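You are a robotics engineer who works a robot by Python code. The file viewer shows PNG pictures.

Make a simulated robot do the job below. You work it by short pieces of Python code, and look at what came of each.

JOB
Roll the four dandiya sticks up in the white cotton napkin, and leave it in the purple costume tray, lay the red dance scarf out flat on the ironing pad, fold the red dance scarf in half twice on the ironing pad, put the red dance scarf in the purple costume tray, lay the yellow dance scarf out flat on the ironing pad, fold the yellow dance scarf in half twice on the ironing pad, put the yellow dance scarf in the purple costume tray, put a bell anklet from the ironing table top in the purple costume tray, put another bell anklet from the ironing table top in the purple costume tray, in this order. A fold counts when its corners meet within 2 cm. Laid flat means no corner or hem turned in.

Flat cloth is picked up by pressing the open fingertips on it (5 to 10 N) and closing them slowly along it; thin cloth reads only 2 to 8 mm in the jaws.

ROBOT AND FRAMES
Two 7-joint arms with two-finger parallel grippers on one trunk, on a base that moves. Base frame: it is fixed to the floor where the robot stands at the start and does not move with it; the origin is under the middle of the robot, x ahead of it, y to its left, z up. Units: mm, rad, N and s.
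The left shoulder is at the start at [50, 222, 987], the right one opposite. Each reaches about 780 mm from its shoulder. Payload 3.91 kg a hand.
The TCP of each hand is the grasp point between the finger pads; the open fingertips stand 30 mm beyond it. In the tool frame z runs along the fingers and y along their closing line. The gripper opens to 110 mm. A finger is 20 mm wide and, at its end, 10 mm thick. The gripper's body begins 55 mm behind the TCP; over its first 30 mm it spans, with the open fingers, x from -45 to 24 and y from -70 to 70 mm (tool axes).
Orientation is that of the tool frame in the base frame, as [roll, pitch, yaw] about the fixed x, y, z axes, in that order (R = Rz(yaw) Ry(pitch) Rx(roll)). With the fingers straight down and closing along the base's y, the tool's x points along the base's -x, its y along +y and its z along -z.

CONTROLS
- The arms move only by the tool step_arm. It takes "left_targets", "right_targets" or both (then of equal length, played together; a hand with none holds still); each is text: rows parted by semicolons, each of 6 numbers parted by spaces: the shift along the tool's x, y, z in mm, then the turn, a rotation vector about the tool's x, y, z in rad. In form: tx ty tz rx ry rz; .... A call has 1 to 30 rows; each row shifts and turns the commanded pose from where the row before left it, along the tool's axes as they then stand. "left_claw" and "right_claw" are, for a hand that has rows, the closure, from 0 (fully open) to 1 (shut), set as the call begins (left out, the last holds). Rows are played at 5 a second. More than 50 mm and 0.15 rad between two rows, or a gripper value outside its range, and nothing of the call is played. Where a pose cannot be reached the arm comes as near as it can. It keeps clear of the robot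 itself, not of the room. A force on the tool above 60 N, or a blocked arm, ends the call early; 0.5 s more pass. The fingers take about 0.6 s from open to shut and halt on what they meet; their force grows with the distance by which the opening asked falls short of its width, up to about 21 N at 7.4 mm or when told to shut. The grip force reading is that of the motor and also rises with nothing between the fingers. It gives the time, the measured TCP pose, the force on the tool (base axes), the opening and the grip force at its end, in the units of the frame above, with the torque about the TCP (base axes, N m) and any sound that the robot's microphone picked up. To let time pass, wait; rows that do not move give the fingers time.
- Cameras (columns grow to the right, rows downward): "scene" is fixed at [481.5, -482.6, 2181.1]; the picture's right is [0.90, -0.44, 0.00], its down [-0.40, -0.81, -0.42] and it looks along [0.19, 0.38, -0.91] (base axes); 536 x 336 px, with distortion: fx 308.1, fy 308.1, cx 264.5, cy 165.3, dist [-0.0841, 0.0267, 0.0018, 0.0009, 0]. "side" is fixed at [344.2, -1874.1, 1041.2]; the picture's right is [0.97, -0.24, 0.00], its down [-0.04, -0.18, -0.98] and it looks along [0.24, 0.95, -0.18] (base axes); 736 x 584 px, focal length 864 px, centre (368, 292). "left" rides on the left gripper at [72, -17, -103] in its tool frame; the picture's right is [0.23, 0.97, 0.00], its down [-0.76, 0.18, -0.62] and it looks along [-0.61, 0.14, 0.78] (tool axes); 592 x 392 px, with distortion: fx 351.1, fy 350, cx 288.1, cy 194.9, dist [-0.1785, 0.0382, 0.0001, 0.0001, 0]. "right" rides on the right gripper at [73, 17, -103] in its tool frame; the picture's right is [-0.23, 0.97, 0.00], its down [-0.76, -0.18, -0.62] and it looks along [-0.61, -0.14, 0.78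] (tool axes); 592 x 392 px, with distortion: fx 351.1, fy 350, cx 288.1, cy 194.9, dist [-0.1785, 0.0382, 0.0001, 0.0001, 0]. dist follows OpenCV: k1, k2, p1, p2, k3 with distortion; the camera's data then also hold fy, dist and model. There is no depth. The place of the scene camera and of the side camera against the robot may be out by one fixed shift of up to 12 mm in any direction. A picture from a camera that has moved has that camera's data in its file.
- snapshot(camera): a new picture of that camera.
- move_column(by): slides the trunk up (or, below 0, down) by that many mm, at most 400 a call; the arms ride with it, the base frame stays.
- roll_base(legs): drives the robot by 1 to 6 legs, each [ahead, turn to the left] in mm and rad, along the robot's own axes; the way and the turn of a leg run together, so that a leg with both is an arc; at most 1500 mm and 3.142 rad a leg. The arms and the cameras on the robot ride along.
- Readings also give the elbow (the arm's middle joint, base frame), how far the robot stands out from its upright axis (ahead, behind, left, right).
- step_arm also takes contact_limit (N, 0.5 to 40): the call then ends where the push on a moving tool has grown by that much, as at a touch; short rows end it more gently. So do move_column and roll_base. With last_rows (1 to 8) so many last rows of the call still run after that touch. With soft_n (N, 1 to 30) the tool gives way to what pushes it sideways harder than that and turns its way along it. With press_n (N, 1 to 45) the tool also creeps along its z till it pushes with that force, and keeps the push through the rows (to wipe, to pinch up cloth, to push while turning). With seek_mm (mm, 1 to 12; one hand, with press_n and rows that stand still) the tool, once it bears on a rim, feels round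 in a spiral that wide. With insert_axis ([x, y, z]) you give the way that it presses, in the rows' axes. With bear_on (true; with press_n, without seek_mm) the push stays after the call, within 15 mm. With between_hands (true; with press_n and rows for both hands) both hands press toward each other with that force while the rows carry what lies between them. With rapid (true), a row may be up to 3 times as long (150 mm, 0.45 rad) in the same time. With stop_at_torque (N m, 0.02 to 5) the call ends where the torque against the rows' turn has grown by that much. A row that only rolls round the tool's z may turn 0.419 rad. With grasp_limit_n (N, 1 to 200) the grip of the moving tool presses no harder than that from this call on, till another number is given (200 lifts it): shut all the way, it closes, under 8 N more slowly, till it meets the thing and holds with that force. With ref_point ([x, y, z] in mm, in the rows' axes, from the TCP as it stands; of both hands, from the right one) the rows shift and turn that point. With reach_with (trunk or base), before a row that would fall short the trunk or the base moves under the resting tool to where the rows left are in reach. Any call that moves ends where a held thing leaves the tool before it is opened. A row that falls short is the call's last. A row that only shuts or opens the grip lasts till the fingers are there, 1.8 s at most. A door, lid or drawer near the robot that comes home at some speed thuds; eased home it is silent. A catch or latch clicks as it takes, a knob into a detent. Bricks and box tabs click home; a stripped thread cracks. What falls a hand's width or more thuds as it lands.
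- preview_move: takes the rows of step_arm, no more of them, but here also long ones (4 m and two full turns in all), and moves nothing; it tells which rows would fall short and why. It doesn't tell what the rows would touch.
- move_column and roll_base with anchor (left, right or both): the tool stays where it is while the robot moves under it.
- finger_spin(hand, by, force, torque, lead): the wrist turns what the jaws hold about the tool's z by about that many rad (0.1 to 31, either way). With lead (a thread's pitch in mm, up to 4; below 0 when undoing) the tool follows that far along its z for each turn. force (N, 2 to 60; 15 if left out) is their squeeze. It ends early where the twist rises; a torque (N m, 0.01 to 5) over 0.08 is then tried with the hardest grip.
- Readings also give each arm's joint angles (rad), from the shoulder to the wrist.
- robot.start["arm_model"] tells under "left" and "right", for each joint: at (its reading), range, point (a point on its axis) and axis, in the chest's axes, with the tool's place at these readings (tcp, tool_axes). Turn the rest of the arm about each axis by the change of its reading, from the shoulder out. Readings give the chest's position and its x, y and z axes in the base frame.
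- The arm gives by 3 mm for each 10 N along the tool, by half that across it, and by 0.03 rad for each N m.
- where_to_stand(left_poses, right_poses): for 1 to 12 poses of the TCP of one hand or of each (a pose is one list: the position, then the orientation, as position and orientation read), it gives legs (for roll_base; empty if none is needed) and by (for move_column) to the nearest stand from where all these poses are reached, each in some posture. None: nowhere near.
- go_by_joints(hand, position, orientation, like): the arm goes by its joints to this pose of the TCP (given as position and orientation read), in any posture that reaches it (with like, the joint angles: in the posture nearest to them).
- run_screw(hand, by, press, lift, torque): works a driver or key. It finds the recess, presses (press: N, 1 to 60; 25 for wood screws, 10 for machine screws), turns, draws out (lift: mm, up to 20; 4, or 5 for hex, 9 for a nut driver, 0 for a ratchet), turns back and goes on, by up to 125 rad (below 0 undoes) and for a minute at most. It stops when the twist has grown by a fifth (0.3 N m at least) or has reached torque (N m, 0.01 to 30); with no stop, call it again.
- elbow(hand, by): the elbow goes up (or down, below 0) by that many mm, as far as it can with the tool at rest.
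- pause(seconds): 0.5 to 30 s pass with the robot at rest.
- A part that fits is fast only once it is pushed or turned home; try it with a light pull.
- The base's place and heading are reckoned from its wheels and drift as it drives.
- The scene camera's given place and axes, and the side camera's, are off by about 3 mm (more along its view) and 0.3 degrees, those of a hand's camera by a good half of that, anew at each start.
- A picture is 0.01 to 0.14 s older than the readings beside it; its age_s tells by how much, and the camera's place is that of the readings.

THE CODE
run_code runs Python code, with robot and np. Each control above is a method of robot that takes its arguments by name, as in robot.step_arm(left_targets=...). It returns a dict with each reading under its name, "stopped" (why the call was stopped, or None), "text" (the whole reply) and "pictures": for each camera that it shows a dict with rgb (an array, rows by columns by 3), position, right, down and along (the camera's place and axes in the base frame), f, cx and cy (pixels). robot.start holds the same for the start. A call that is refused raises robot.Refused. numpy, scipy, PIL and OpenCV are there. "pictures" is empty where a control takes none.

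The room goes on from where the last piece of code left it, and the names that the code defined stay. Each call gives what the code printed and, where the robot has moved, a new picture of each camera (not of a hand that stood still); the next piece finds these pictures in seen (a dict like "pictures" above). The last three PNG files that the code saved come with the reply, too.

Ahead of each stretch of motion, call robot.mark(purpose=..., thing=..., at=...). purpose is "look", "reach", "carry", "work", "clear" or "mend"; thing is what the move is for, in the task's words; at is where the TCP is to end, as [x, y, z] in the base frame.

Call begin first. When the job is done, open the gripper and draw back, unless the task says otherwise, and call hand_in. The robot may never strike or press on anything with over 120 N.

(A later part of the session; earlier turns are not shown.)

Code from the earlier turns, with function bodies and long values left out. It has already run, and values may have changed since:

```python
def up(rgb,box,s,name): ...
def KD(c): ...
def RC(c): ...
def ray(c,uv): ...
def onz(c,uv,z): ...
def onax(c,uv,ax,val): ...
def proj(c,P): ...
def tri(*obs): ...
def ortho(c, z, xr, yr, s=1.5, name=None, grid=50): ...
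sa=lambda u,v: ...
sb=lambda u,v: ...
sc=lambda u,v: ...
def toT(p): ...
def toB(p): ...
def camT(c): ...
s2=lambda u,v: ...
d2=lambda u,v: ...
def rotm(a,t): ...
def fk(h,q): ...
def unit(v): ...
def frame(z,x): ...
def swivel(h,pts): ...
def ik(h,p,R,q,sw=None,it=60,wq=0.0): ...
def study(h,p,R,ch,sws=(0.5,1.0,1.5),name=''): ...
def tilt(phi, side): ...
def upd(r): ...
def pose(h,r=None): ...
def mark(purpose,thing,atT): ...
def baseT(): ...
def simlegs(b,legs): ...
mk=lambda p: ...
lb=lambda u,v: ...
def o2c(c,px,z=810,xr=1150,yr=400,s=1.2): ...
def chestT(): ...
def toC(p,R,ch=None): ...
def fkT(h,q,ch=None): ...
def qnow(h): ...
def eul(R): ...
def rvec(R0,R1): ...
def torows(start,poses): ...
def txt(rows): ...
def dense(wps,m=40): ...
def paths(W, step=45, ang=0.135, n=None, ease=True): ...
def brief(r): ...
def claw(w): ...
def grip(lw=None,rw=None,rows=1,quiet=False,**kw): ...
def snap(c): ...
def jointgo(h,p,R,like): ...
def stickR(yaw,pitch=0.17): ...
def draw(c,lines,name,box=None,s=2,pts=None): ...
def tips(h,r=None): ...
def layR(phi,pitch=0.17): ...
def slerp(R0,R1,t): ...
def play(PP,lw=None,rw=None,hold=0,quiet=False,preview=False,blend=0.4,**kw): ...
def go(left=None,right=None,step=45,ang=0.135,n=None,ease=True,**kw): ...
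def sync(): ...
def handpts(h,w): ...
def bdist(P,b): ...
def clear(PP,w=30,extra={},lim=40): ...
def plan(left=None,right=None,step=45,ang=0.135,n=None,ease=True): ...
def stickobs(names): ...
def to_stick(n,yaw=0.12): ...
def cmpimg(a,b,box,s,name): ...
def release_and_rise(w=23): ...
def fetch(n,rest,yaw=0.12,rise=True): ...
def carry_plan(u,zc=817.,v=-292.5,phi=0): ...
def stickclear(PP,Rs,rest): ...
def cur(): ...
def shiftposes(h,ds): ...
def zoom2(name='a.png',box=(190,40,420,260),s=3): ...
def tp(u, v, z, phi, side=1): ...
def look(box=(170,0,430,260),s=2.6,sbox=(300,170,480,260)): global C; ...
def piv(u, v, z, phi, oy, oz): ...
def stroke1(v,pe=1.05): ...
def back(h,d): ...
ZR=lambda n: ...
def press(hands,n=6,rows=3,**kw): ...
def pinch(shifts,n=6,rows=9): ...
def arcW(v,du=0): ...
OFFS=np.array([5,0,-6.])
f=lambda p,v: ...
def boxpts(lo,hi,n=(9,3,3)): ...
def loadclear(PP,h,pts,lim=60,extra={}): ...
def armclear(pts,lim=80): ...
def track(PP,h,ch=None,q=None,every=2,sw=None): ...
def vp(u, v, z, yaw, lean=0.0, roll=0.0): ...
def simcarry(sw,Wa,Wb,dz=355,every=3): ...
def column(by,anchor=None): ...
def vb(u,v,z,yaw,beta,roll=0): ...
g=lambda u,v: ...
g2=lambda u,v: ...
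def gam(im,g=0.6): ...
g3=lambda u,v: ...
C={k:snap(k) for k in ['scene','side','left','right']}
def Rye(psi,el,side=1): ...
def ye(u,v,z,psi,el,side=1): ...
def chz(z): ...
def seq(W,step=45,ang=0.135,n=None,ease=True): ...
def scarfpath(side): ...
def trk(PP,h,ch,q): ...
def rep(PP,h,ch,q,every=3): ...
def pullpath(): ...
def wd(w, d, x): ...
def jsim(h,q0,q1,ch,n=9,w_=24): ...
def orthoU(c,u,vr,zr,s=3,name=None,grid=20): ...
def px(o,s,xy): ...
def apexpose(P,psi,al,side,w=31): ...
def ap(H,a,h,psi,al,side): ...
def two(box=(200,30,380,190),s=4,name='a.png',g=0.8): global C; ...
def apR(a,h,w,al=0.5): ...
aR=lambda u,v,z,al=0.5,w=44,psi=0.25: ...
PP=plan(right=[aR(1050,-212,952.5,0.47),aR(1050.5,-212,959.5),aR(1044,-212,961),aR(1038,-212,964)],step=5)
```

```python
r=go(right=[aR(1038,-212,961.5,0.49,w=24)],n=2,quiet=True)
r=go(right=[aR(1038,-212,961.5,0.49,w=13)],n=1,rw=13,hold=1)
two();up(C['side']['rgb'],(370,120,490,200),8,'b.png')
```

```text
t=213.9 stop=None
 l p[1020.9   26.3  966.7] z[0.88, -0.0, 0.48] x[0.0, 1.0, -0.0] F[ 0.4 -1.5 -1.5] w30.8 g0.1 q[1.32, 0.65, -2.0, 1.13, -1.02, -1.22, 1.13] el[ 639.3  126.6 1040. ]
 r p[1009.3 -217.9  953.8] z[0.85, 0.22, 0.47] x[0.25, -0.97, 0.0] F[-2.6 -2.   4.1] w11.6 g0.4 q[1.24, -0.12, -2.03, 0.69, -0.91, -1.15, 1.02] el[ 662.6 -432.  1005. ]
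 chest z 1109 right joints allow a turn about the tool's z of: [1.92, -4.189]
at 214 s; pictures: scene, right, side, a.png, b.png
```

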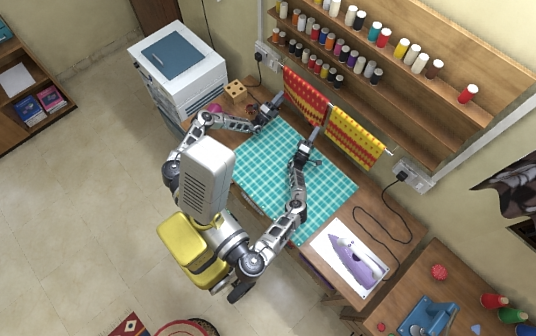

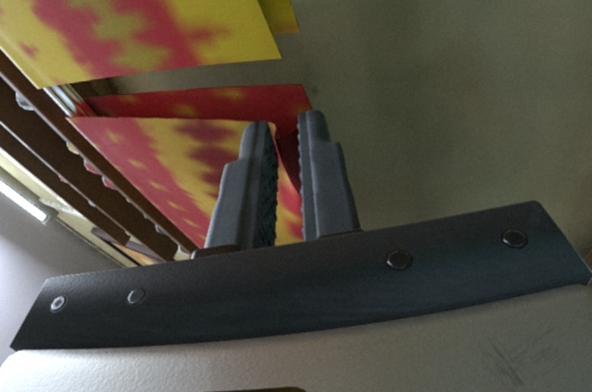

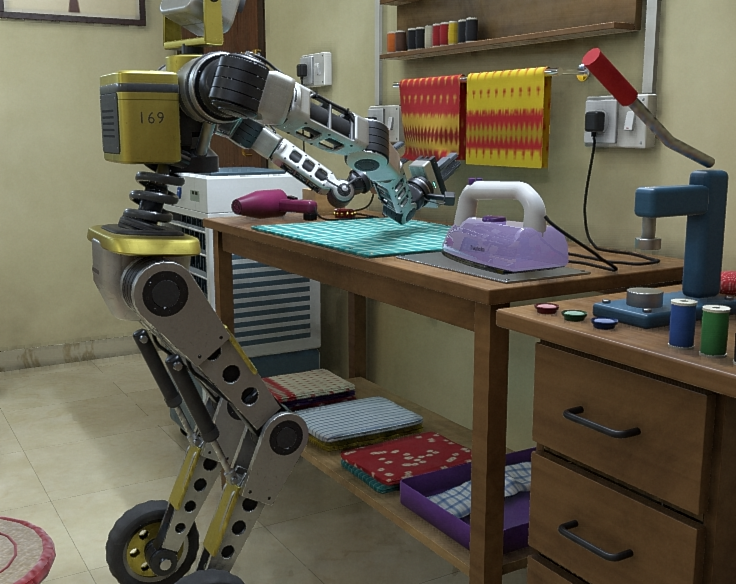

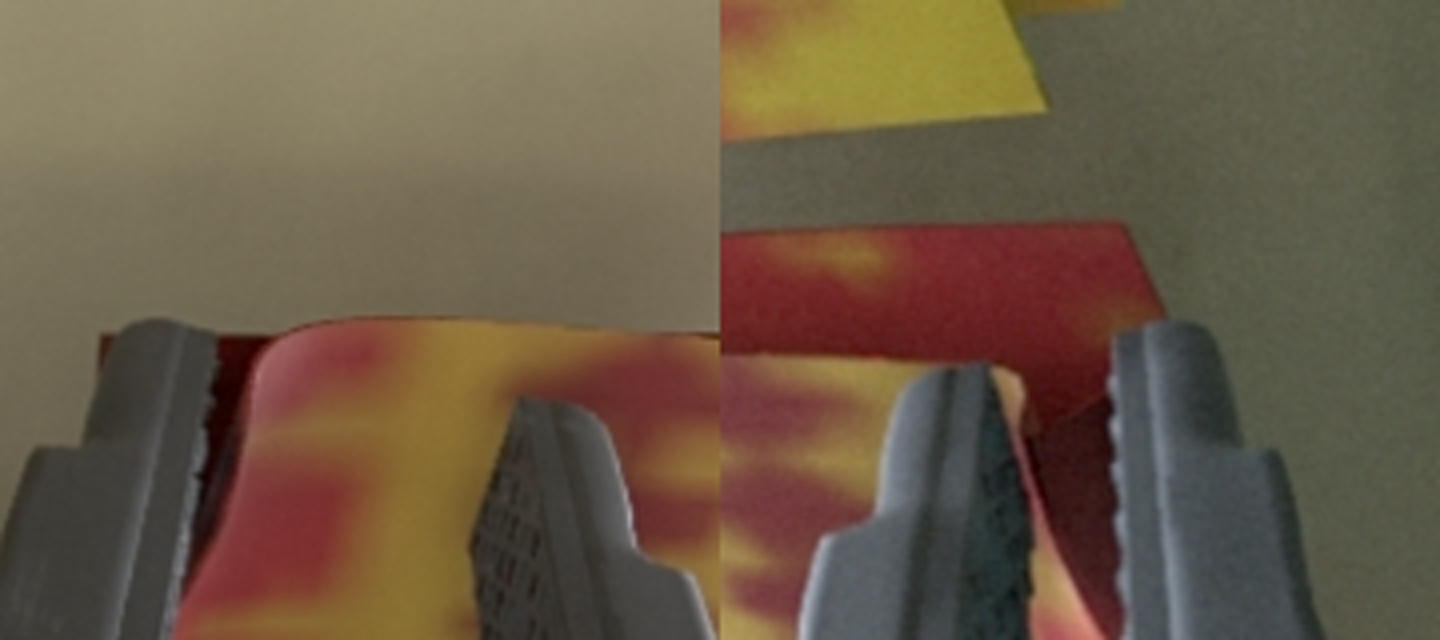

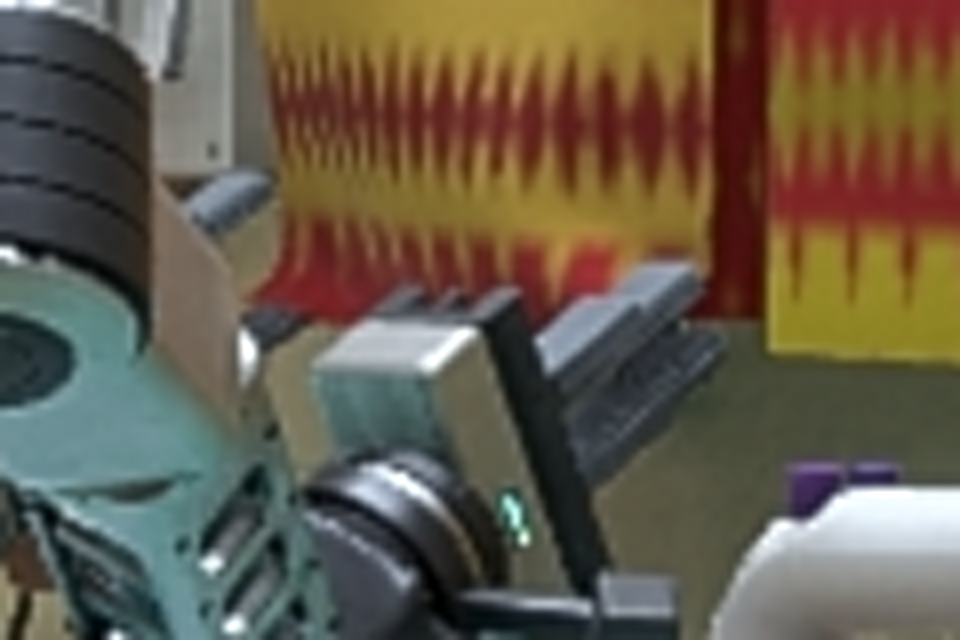

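```python
r=grip(lw=0,rw=0,rows=2)
two();up(C['side']['rgb'],(370,120,490,200),8,'b.png')
CH=chestT()
WL=[ye(985,24,1030,0,0.33),ye(920,22,1105,0,0.1),ye(830,22,1220,0,-0.25),ye(745,22,1285,0,-0.55)]
WR=[ye(985,-211,1025,0.27,0.33,-1),ye(920,-210,1105,0.3,0.1,-1),ye(830,-210,1220,0.3,-0.2,-1),ye(745,-210,1285,0.3,-0.45,-1)]
S1=plan(left=WL,right=WR,step=30);q1R=rep(S1,'right',CH,qnow('right'),4);q1L=rep(S1,'left',CH,qnow('left'),4)
play(S1,preview=True)
```

```text
t=219.6 stop=None
 l p[1020.9   26.2  966.7] z[0.88, -0.0, 0.48] x[0.0, 1.0, -0.0] F[ 0.6 -1.4 -1.4] w1.8 g20.6 q[1.32, 0.65, -2.0, 1.13, -1.02, -1.22, 1.13] el[ 639.3  126.6 1040. ]
 r p[1008.7 -218.8  953.3] z[0.86, 0.22, 0.47] x[0.25, -0.97, 0.0] F[-2.4 -1.6  3.9] w2.2 g2.6 q[1.24, -0.11, -2.03, 0.7, -0.91, -1.15, 1.02] el[ 662.3 -432.9 1005. ]
 chest z 1109 left joints allow a turn about the tool's z of: [4.189, -1.92] | right joints allow a turn about the tool's z of: [1.92, -4.189]
r 0 [1024. -212.  980.] [1.29, -0.03, -2.0, 0.9, -0.86, -1.17, 0.9] e0 el [ 671. -458. 1020.] wr [ 833. -262.  884.] {'table': 21}
r 4 [ 956. -211. 1061.] [1.54, 0.24, -1.85, 1.63, -0.43, -1.2, 0.41] e0 el [ 678. -538. 1094.] wr [ 751. -271. 1011.] {}
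r 8 [ 889. -210. 1145.] [1.8, 0.33, -1.67, 1.97, 0.16, -1.29, 0.11] e0 el [ 666. -562. 1172.] wr [ 679. -275. 1145.] {}
r 12 [ 820. -210. 1228.] [2.06, 0.32, -1.42, 2.0, 0.79, -1.43, -0.11] e0 el [ 638. -560. 1247.] wr [ 615. -273. 1278.] {}
r 16 [ 745. -210. 1285.] [2.25, 0.25, -1.2, 1.86, 1.26, -1.62, -0.24] e0 el [ 609. -540. 1298.] wr [ 556. -269. 1381.] {}
l 0 [1034.   26.  992.] [1.37, 0.73, -2.0, 1.28, -0.98, -1.2, 1.04] e0 el [ 629.  146. 1053.] wr [837.  26. 893.] {'table': 30, 'dryerh': 35}
l 4 [ 956.   23. 1063.] [1.64, 1.1, -1.99, 1.95, -0.61, -1.04, 0.57] e0 el [ 555.  220. 1112.] wr [ 742.   23. 1014.] {}
l 8 [ 889.   22. 1145.] [2.05, 1.32, -1.93, 2.28, 0.18, -0.97, -0.02] e0 el [ 490.  248. 1146.] wr [ 669.   22. 1149.] {}
l 12 [ 820.   22. 1228.] [2.44, 1.32, -1.75, 2.27, 1.08, -1.23, -0.51] e0 el [ 467.  248. 1179.] wr [ 609.   22. 1290.] {}
l 16 [ 745.   22. 1285.] [2.67, 1.18, -1.6, 2.06, 1.6, -1.61, -0.68] e0 el [ 464.  233. 1226.] wr [ 557.   22. 1400.] {}
17 rows: right hand would fall short: row 17 (row 17: the arm would meet the robot's body; short by 9.0 mm and 0.017 rad; the last pose is in reach with the trunk moved by 50.0 mm; with reach_with the robot looks for a place from which the rows are in reach)
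at 220 s; pictures: scene, right, left, side, a.png, b.png
```

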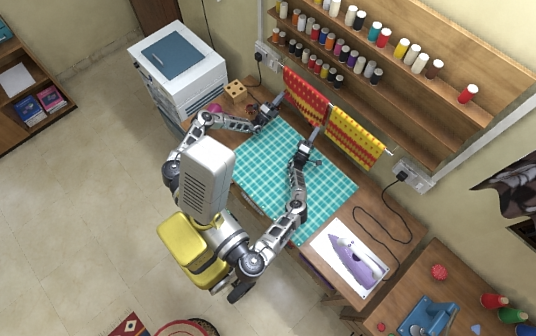

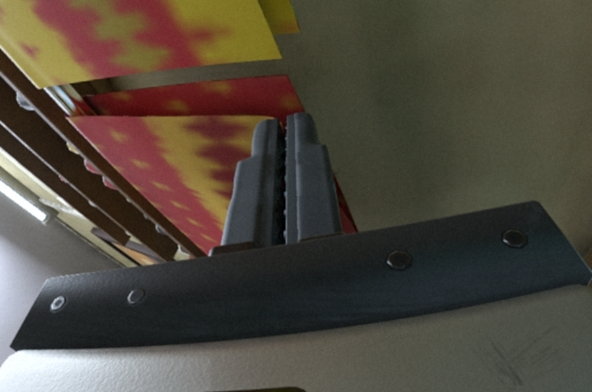

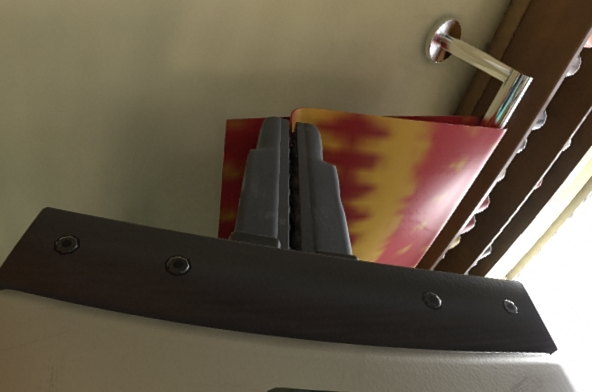

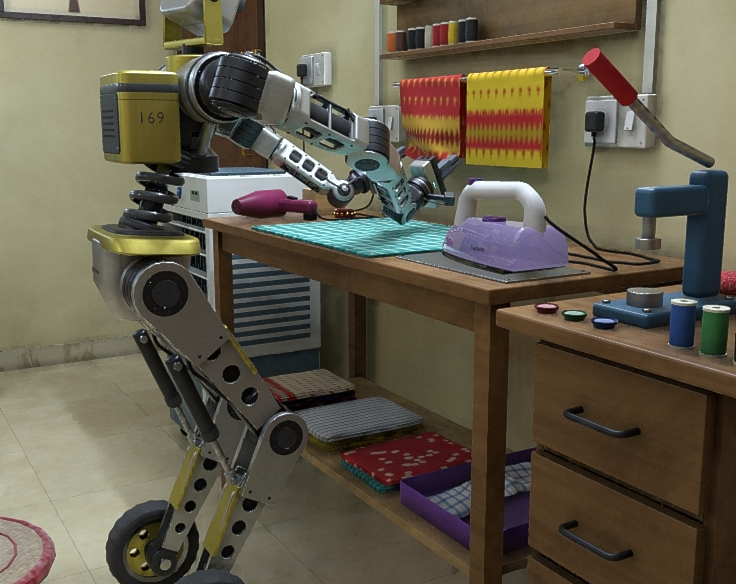

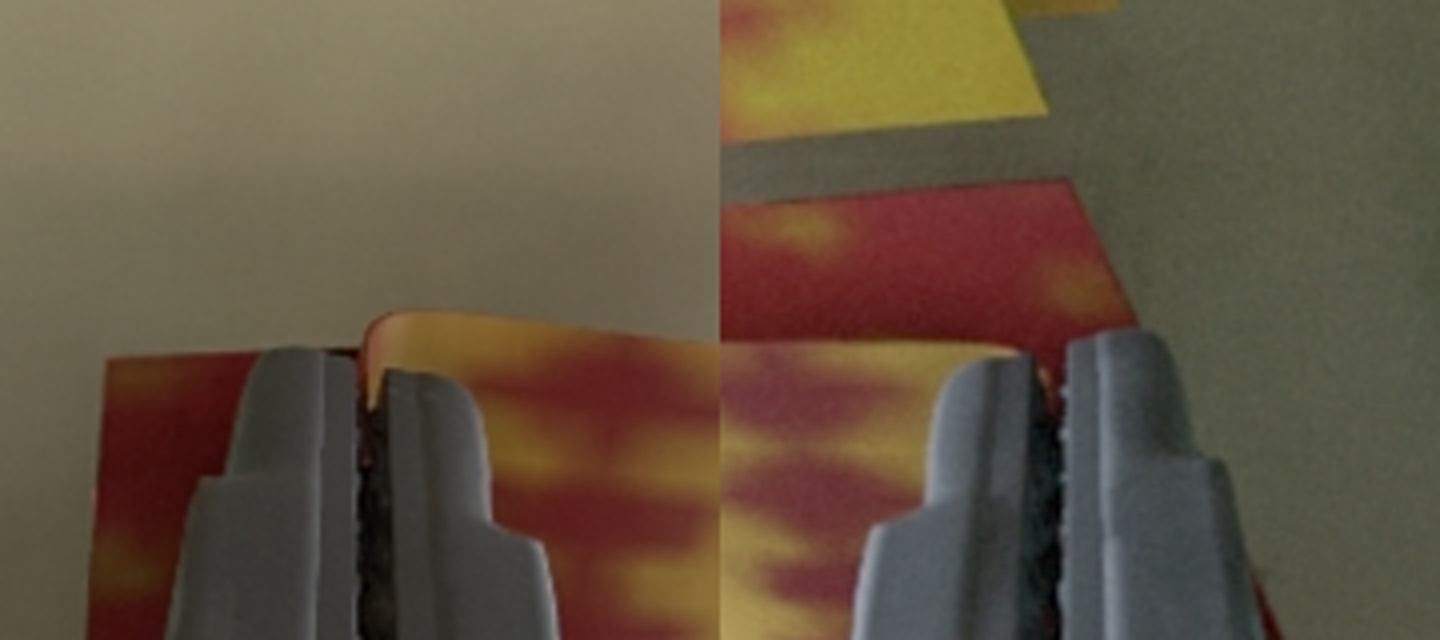

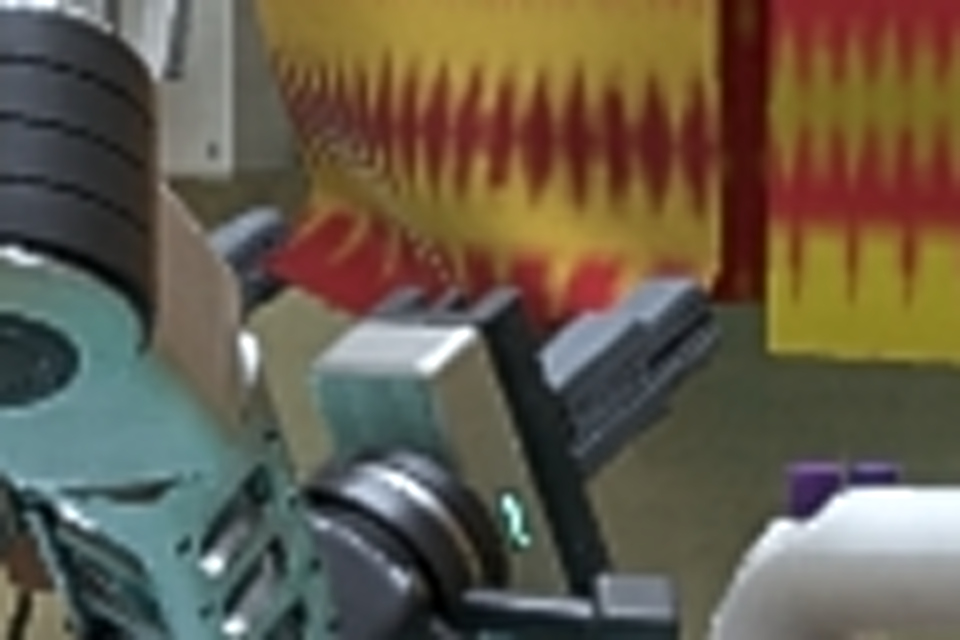

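```python
WL=[ye(985,24,1030,0,0.33),ye(920,23,1140,0,0.05),ye(880,22,1245,0,-0.2),ye(785,22,1290,0,-0.45)]
WR=[ye(985,-211,1025,0.27,0.33,-1),ye(920,-210,1140,0.3,0.05,-1),ye(880,-210,1245,0.35,-0.15,-1),ye(785,-210,1290,0.4,-0.3,-1)]
S1=plan(left=WL,right=WR,step=32);q1R=rep(S1,'right',CH,qnow('right'),6);q1L=rep(S1,'left',CH,qnow('left'),6)
WL2=[ye(735,40,1275,0.3,-0.6),ye(700,30,1240,0.75,-0.8),ye(697,-180,1025,1.25,-1.25),ye(697,-385,822,1.5,-1.5)]
WR2=[ye(890,-130,1275,0.65,-0.2,-1),ye(928,30,1240,0.95,-0.15,-1),ye(928,-180,1025,1.15,-0.7,-1),ye(928,-385,822,1.25,-1.2,-1)]
ALL=plan(left=WL+WL2,right=WR+WR2,n=30)
play(ALL,preview=True)
rep(ALL,'right',CH,qnow('right'),4);rep(ALL,'left',CH,qnow('left'),4)
```

```text
r 0 [1023. -212.  981.] [1.3, -0.02, -1.99, 0.91, -0.85, -1.17, 0.9] e0 el [ 671. -459. 1021.] wr [ 832. -262.  885.] {'table': 22}
r 6 [ 932. -210. 1119.] [1.7, 0.3, -1.75, 1.81, -0.09, -1.2, 0.22] e0 el [ 673. -554. 1144.] wr [ 722. -274. 1097.] {}
r 12 [ 849. -210. 1260.] [2.13, 0.37, -1.47, 1.88, 0.84, -1.22, -0.19] e0 el [ 625. -572. 1261.] wr [ 648. -287. 1303.] {}
r 15 [ 785. -210. 1290.] [2.25, 0.37, -1.35, 1.91, 1.13, -1.33, -0.26] e0 el [ 602. -573. 1292.] wr [ 591. -292. 1355.] {}
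l 0 [1033.   26.  992.] [1.37, 0.74, -2.0, 1.29, -0.98, -1.2, 1.03] e0 el [ 628.  147. 1054.] wr [836.  26. 894.] {'table': 31, 'dryerh': 36}
l 6 [ 932.   23. 1120.] [1.88, 1.21, -1.96, 2.12, -0.2, -0.94, 0.26] e0 el [ 522.  236. 1139.] wr [ 713.   23. 1098.] {}
l 12 [ 849.   22. 1260.] [2.5, 1.21, -1.8, 2.1, 1.13, -1.18, -0.56] e0 el [ 482.  236. 1205.] wr [ 638.   22. 1321.] {}
l 15 [ 785.   22. 1290.] [2.66, 1.17, -1.71, 2.04, 1.47, -1.45, -0.68] e0 el [ 468.  231. 1227.] wr [ 587.   22. 1386.] {}
30 rows: every row is in reach
r 0 [1009. -212.  998.] [1.35, 0.06, -1.96, 1.12, -0.78, -1.18, 0.77] e0 el [ 676. -484. 1038.] wr [ 814. -264.  911.] {'table': 48}
r 4 [ 922. -210. 1137.] [1.75, 0.32, -1.71, 1.85, 0.03, -1.2, 0.16] e0 el [ 670. -558. 1158.] wr [ 712. -275. 1124.] {}
r 8 [ 833. -210. 1267.] [2.15, 0.37, -1.44, 1.9, 0.91, -1.25, -0.22] e0 el [ 620. -573. 1268.] wr [ 633. -289. 1316.] {}
r 12 [ 883. -136. 1276.] [2.04, 0.23, -1.42, 1.57, 0.96, -0.89, -0.5] e0 el [ 647. -534. 1244.] wr [ 709. -263. 1321.] {}
r 16 [ 928.   28. 1238.] [1.88, -0.26, -1.43, 0.81, 1.41, -0.42, -1.23] e0 el [ 657. -387. 1198.] wr [ 802. -149. 1272.] {}
r 20 [ 928.  -98. 1108.] [1.71, 0.13, -1.44, 1.21, 1.65, -0.68, -1.59] e0 el [ 680. -505. 1154.] wr [ 834. -268. 1211.] {}
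r 24 [ 928. -225.  979.] [1.58, 0.36, -1.48, 1.27, 1.8, -0.94, -1.94] e0 el [ 670. -572. 1113.] wr [ 869. -364. 1139.] {}
r 28 [ 928. -353.  853.] [1.47, 0.47, -1.59, 1.15, 1.78, -1.1, -2.23] e0 el [ 657. -601. 1081.] wr [ 896. -443. 1051.] {'ironh': 42}
r 29 [ 928. -385.  822.] [1.44, 0.47, -1.63, 1.08, 1.77, -1.13, -2.31] e0 el [ 655. -602. 1073.] wr [ 903. -461. 1027.] {'ironh': 30}
l 0 [1015.   25. 1007.] [1.42, 0.83, -2.0, 1.47, -0.93, -1.17, 0.93] e0 el [ 613.  169. 1069.] wr [813.  25. 919.] {'dryerh': 49}
l 4 [ 922.   23. 1137.] [1.96, 1.24, -1.95, 2.16, -0.04, -0.93, 0.14] e0 el [ 512.  239. 1145.] wr [ 702.   23. 1124.] {}
l 8 [ 833.   22. 1267.] [2.55, 1.2, -1.78, 2.1, 1.22, -1.24, -0.6] e0 el [ 477.  235. 1210.] wr [ 624.   22. 1337.] {}
l 12 [ 739.   39. 1276.] [2.76, 1.08, -1.73, 2.07, 1.54, -1.76, -0.43] e0 el [ 465.  218. 1254.] wr [ 563.  -11. 1398.] {}
l 16 [ 700.   28. 1238.] [2.82, 0.84, -1.89, 2.01, 1.77, -2.01, 0.09] e0 el [ 476.  174. 1308.] wr [ 589.  -76. 1396.] {}
l 20 [ 698.  -98. 1108.] [2.56, 0.5, -1.93, 2.02, 2.05, -1.75, 0.8] e0 el [ 555.   88. 1331.] wr [ 642. -186. 1301.] {}
l 24 [ 697. -225.  980.] [2.26, 0.14, -1.98, 1.85, 2.1, -1.42, 1.21] e0 el [ 631.  -15. 1293.] wr [ 681. -281. 1192.] {}
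l 28 [ 697. -353.  853.] [1.95, -0.22, -2.08, 1.51, 2.02, -1.16, 1.43] e0 el [ 664. -123. 1207.] wr [ 693. -377. 1072.] {}
l 29 [ 697. -385.  822.] [1.86, -0.31, -2.11, 1.38, 2.01, -1.12, 1.45] e0 el [ 664. -148. 1178.] wr [ 696. -400. 1041.] {}
at 220 s; pictures: scene, side
```

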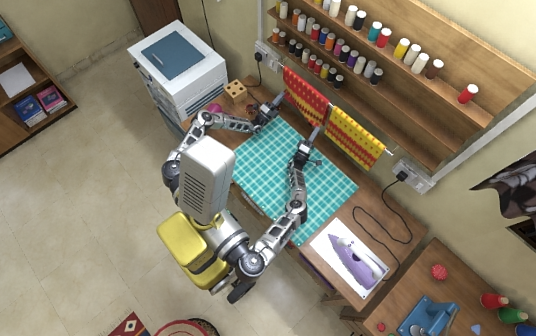

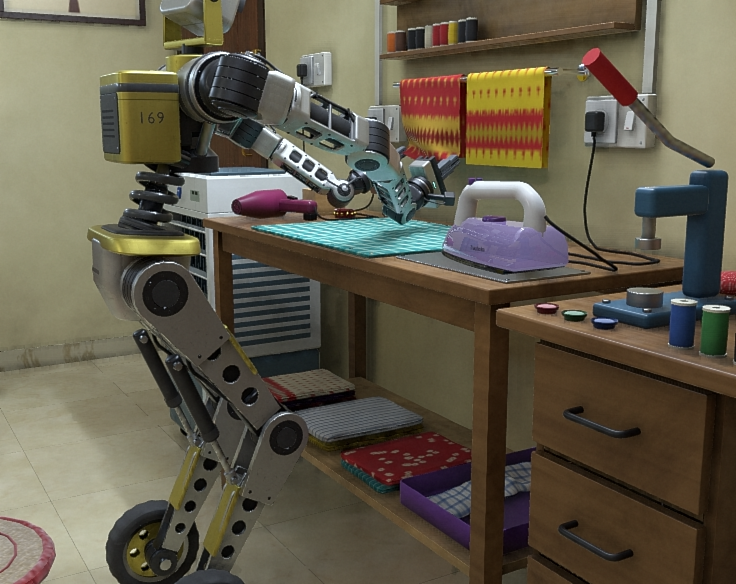

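```python
mark('carry','red dance scarf',(758,22,1303))
r=play(S1,lw=0,rw=0)
```

```text
t=223.3 stop=None
 l p[ 758.2   22.1 1303.6] z[0.9, -0.0, -0.44] x[0.0, 1.0, 0.0] F[ 1.4 -0.8  0.1] w1.8 g21.1 q[2.67, 1.17, -1.71, 2.04, 1.48, -1.44, -0.69] el[ 467.8  230.6 1227. ]
 r p[ 758.5 -222.1 1298.8] z[0.88, 0.38, -0.3] x[0.39, -0.92, -0.0] F[-1.7 -2.3  1.9] w2.0 g2.3 q[2.28, 0.38, -1.38, 1.92, 1.14, -1.31, -0.26] el[ 596.9 -576.3 1296. ]
 chest z 1109 left joints allow a turn about the tool's z of: [2.269, -3.665] | right joints allow a turn about the tool's z of: [4.014, -2.793]
at 223 s; pictures: scene, right, left, side
```

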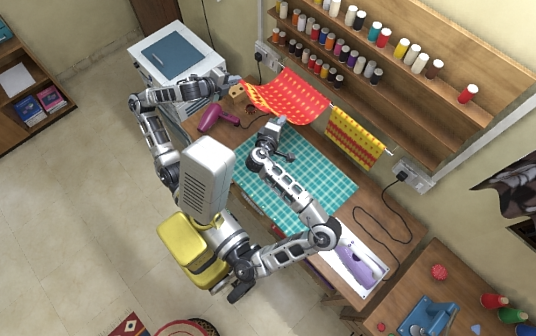

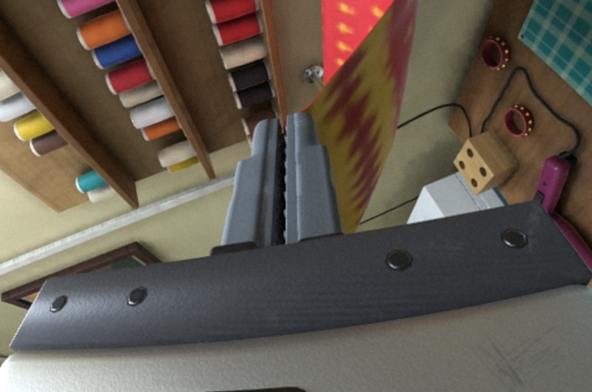

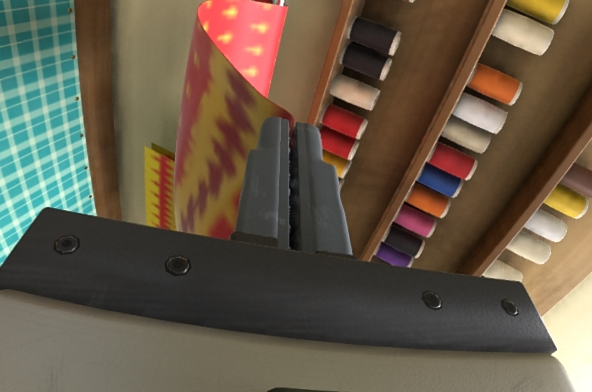

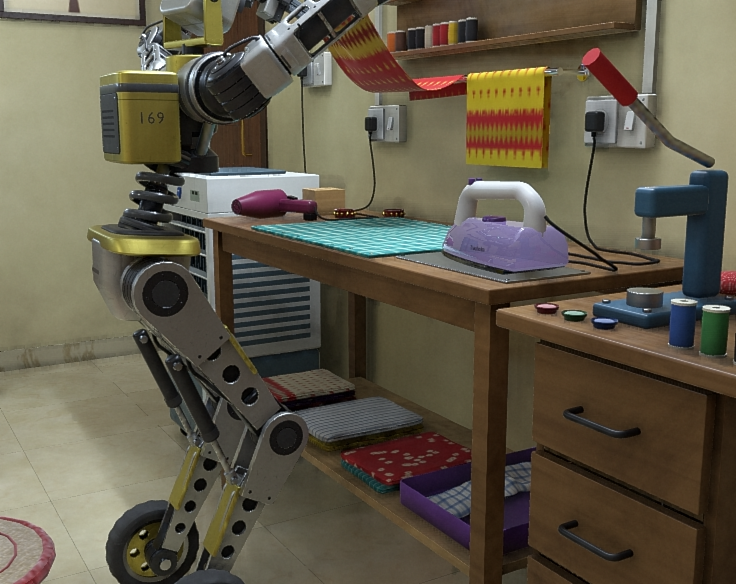

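```python
PP=plan(left=[ye(735,24,1305,0.05,-0.5)],right=[ye(735,-208,1305,0.72,-0.25,-1)],step=20)
pv_=play(PP,preview=True)
if 'every row' in pv_['text']:
    r=play(PP,lw=0,rw=0,grasp_limit_n=200)
    two((200,30,380,190))
```

```text
4 rows: every row is in reach
t=227.2 stop=None
 l p[ 708.7   22.9 1319.7] z[0.88, 0.04, -0.48] x[-0.05, 1.0, 0.0] F[ 1.8 -1.   0.4] w1.8 g20.3 q[2.68, 1.16, -1.54, 2.05, 1.57, -1.66, -0.64] el[ 465.3  229.3 1233. ]
 r p[ 713.6 -227.3 1312.7] z[0.73, 0.64, -0.25] x[0.66, -0.75, -0.0] F[-1.5 -1.9  1.6] w2.0 g2.4 q[2.2, 0.55, -1.24, 2.05, 1.26, -1.08, -0.46] el[ 592.5 -622.9 1270. ]
 chest z 1109 left joints allow a turn about the tool's z of: [2.269, -3.491] | right joints allow a turn about the tool's z of: [4.014, -2.618]
at 228 s; pictures: scene, right, left, side, a.png
```

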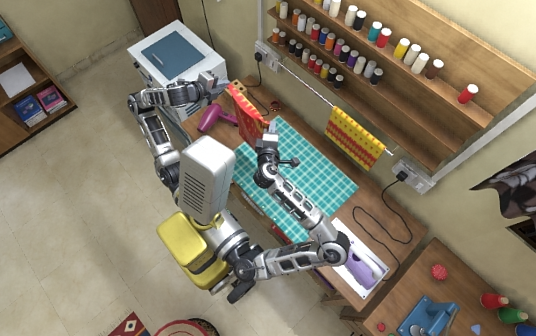

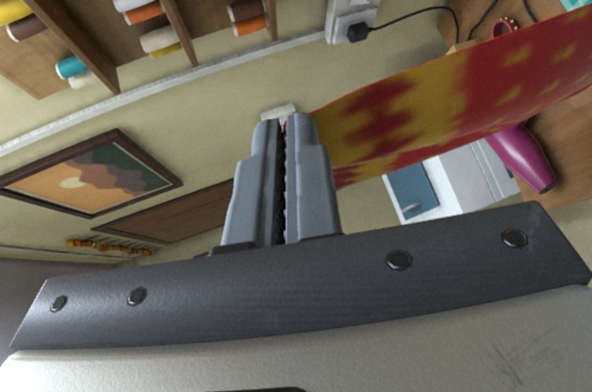

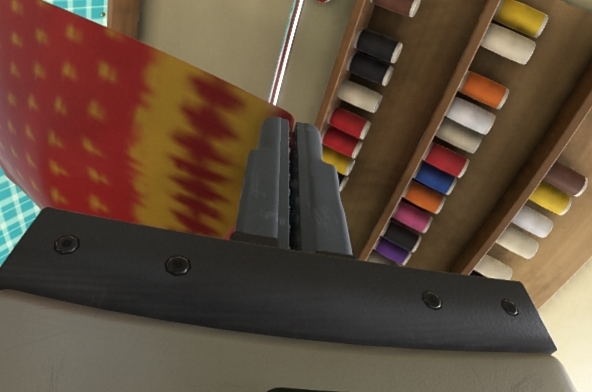

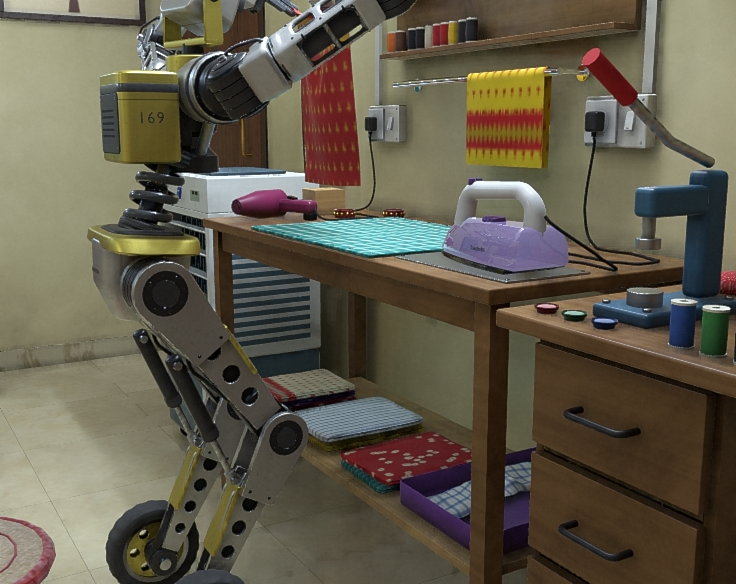

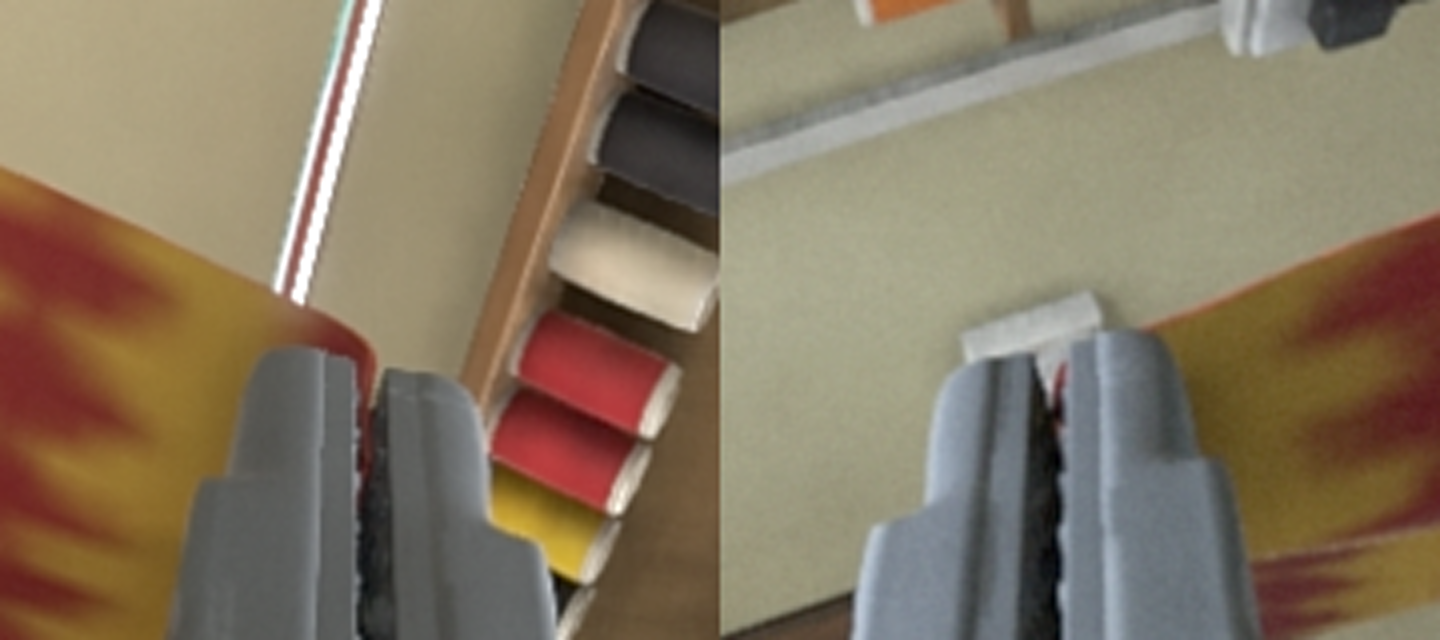

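```python
sd=snap('side');sd['position']=np.array(sd['position'])+OFFS;sc=snap('scene')
up(sd['rgb'],(290,130,380,200),9,'a.png');up(sc['rgb'],(210,70,300,160),9,'b.png')
print(np.array(tips('left')).mean(0),np.array(tips('right')).mean(0))
print(onax(sd,(307,185),1,35),onax(sd,(360,185),1,-222))
```

```text
[ 735.    24.2 1305.4] [ 735.5 -208.  1305.3]
[766.7  35.  900. ] [ 769.6 -222.   913.8]
at 230 s; pictures: a.png, b.png
```

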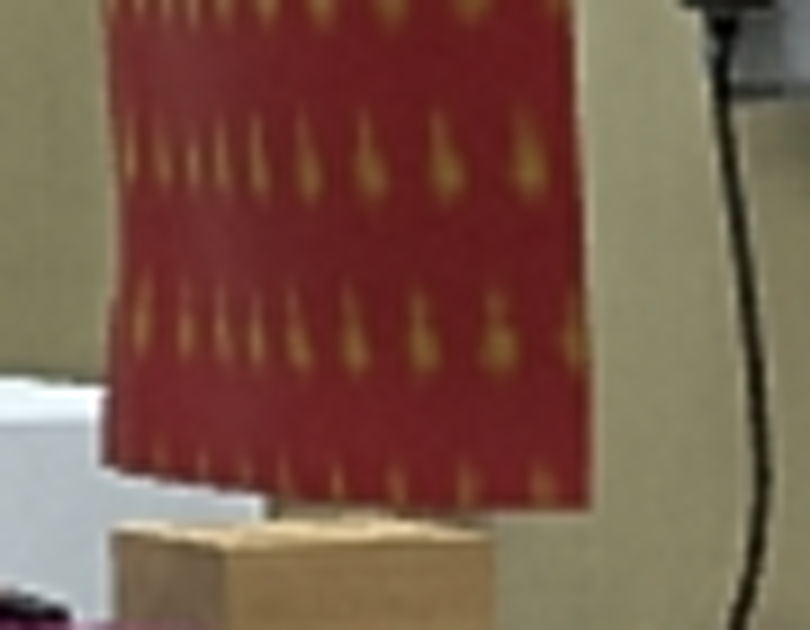

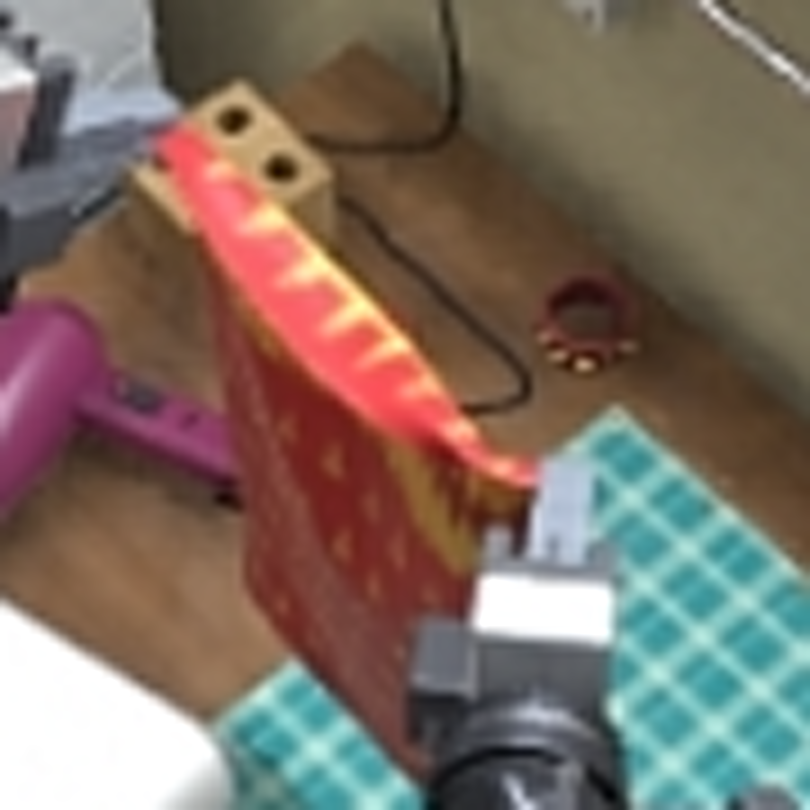

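```python
CH=chestT()
def sm(s): return s*s*(3-2*s)
def yawpath(c0,c1,sep,oL,oR,n,sgn=1):
    L=[];Rr_=[]
    for i in range(1,n+1):
        s=0.5*sm(i/n)+0.5*i/n;th=sgn*s*np.pi/2;c=np.array(c0)+(np.array(c1)-np.array(c0))*s;d=np.array([-np.sin(th),np.cos(th),0])*sep/2
        a=np.array(oL[0])+(np.array(oL[1])-np.array(oL[0]))*s;b=np.array(oR[0])+(np.array(oR[1])-np.array(oR[0]))*s
        L.append(ye(*(c+d),a[0],a[1],1));Rr_.append(ye(*(c-d),b[0],b[1],-1))
    return {'left':L,'right':Rr_}
Y=yawpath((735,-92,1305),(812,40,1235),232,((0.05,-0.5),(0.75,-0.8)),((0.72,-0.25),(0.97,-0.17)),14)
q1R=rep(Y,'right',CH,qnow('right'),4);q1L=rep(Y,'left',CH,qnow('left'),4);clear(Y,2)
pv_=play(Y,preview=True)
if 'every row' in pv_['text']:
    mark('carry','red dance scarf',Y['left'][-1][0])
    r=play(Y)
```

```text
r 0 [ 746. -202. 1302.] [2.18, 0.54, -1.25, 2.02, 1.24, -1.05, -0.47] e0 el [ 598. -619. 1266.] wr [ 587. -345. 1356.] {}
r 4 [ 817. -150. 1282.] [2.05, 0.39, -1.34, 1.79, 1.12, -0.86, -0.6] e0 el [ 634. -578. 1243.] wr [ 667. -305. 1331.] {}
r 8 [ 888.  -59. 1258.] [1.94, 0.08, -1.41, 1.35, 1.13, -0.62, -0.82] e0 el [ 663. -490. 1221.] wr [ 752. -227. 1301.] {}
r 12 [ 924.   26. 1238.] [1.87, -0.26, -1.39, 0.82, 1.4, -0.47, -1.25] e0 el [ 658. -389. 1197.] wr [ 800. -151. 1276.] {}
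r 13 [ 928.   40. 1235.] [1.86, -0.33, -1.36, 0.71, 1.47, -0.46, -1.38] e0 el [ 653. -370. 1191.] wr [ 805. -139. 1272.] {}
l 0 [ 730.   29. 1302.] [2.68, 1.16, -1.55, 2.06, 1.57, -1.7, -0.62] e0 el [ 464.  230. 1233.] wr [ 539.   14. 1410.] {}
l 4 [ 703.   52. 1282.] [2.73, 1.14, -1.57, 2.1, 1.59, -1.89, -0.46] e0 el [ 460.  228. 1239.] wr [ 528.    2. 1406.] {}
l 8 [ 686.   54. 1258.] [2.83, 1.04, -1.74, 2.11, 1.68, -2.01, -0.19] e1 el [ 458.  212. 1267.] wr [ 540.  -30. 1400.] {}
l 12 [ 693.   42. 1238.] [2.85, 0.91, -1.9, 2.05, 1.75, -2.01, 0.03] e0 el [ 465.  188. 1297.] wr [ 576.  -60. 1394.] {}
l 13 [ 696.   40. 1235.] [2.84, 0.89, -1.91, 2.04, 1.76, -2.01, 0.06] e0 el [ 469.  184. 1301.] wr [ 584.  -64. 1393.] {}
left 14 rows, near: {}
right 14 rows, near: {}
hands apart 119.0
14 rows: every row is in reach
t=233.2 stop=None
 l p[ 681.3   25.6 1256.2] z[0.51, 0.48, -0.72] x[-0.68, 0.73, 0.0] F[ 0.1 -1.1  0.1] w1.8 g20.8 q[2.82, 0.89, -1.89, 2.04, 1.75, -2.02, 0.07] el[ 471.6  183.6 1300. ]
 r p[ 911.5   14.8 1239.8] z[0.56, 0.81, -0.17] x[0.83, -0.56, 0.0] F[-3.6 -2.2  1.9] w2.2 g2.7 q[1.85, -0.32, -1.34, 0.72, 1.44, -0.46, -1.38] el[ 653.6 -370.9 1189. ]
 chest z 1110 left joints allow a turn about the tool's z of: [2.967, -2.967] | right joints allow a turn about the tool's z of: [4.363, -1.571]
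at 233 s; pictures: scene, right, left, side
```

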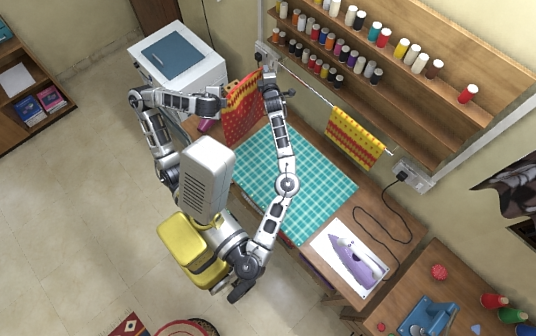

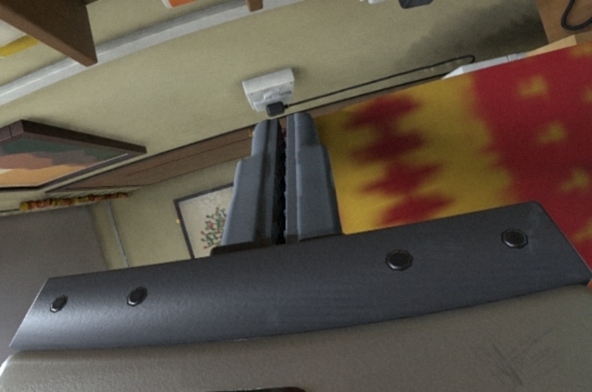

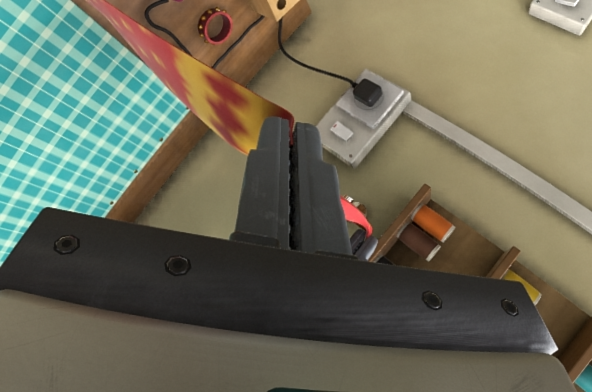

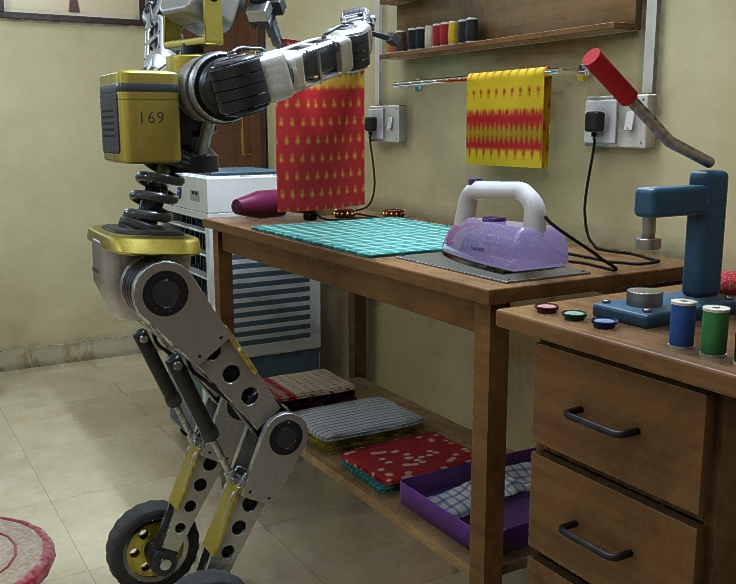

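```python
def fixed():
    sd=snap('side');sd['position']=np.array(sd['position'])+OFFS;sc=snap('scene');sc['position']=np.array(sc['position'])+[6,-9,0];return sd,sc
sd,sc=fixed()
up(sd['rgb'],(265,170,385,230),8,'a.png');up(sc['rgb'],(205,60,295,160),8,'b.png')
print(np.array(tips('left')).mean(0),np.array(tips('right')).mean(0))
```

```text
[ 696.6   39.9 1234.7] [ 928.2   39.2 1234.7]
at 235 s; pictures: a.png, b.png
```

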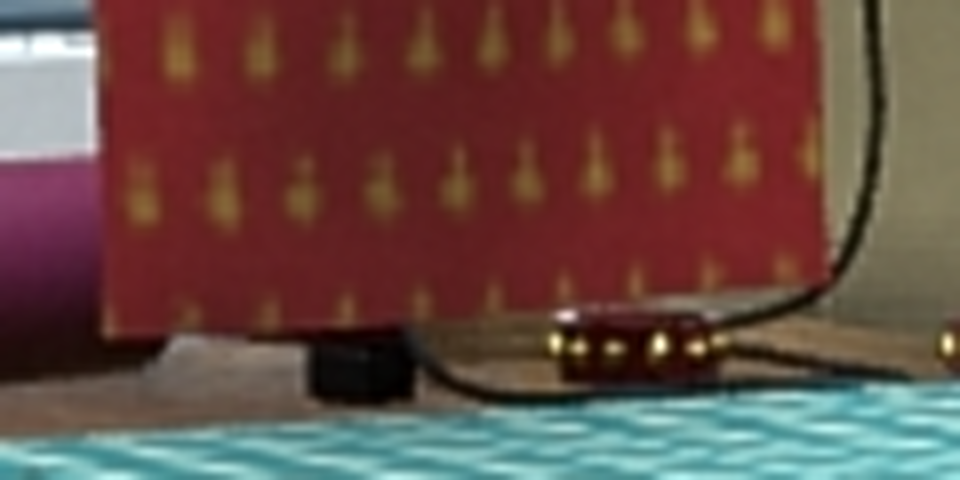

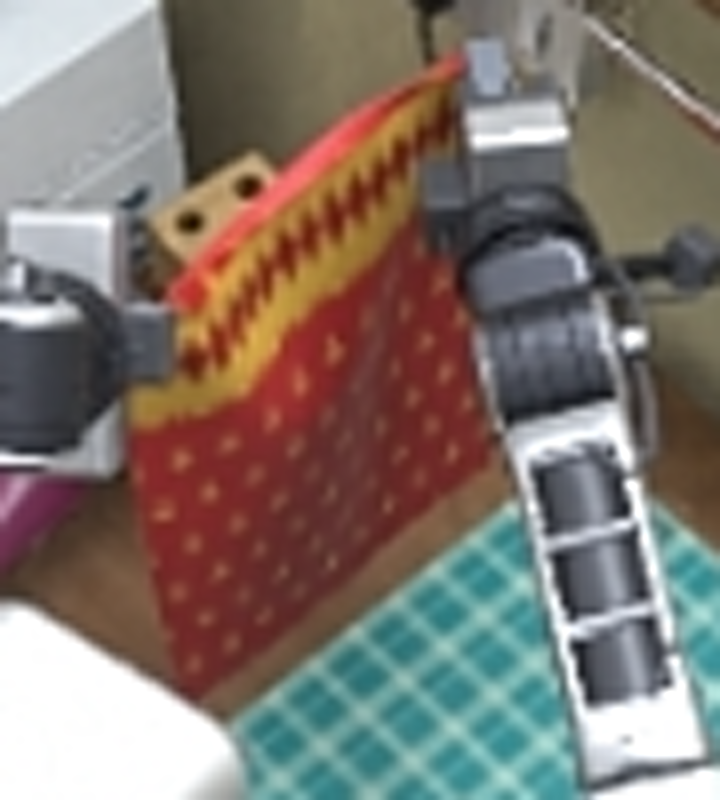

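```python
print(tri((sd,px((265,170),8,(104,338))),(sc,px((205,60),8,(192,708)))))
print(tri((sd,px((265,170),8,(832,281))),(sc,px((205,60),8,(503,457)))))
print(onz(sc,px((205,60),8,(225,722)),808),onz(sc,px((205,60),8,(515,503)),808))
```

```text
(array([690.8,  44.7, 836.7]), [0.9, 0.9])
(array([954.2,  47.5, 842.9]), [2.9, 2.9])
[708.2  36.4 808. ] [954.2  31.4 808. ]
at 235 s; pictures: none, as the robot has not moved
```

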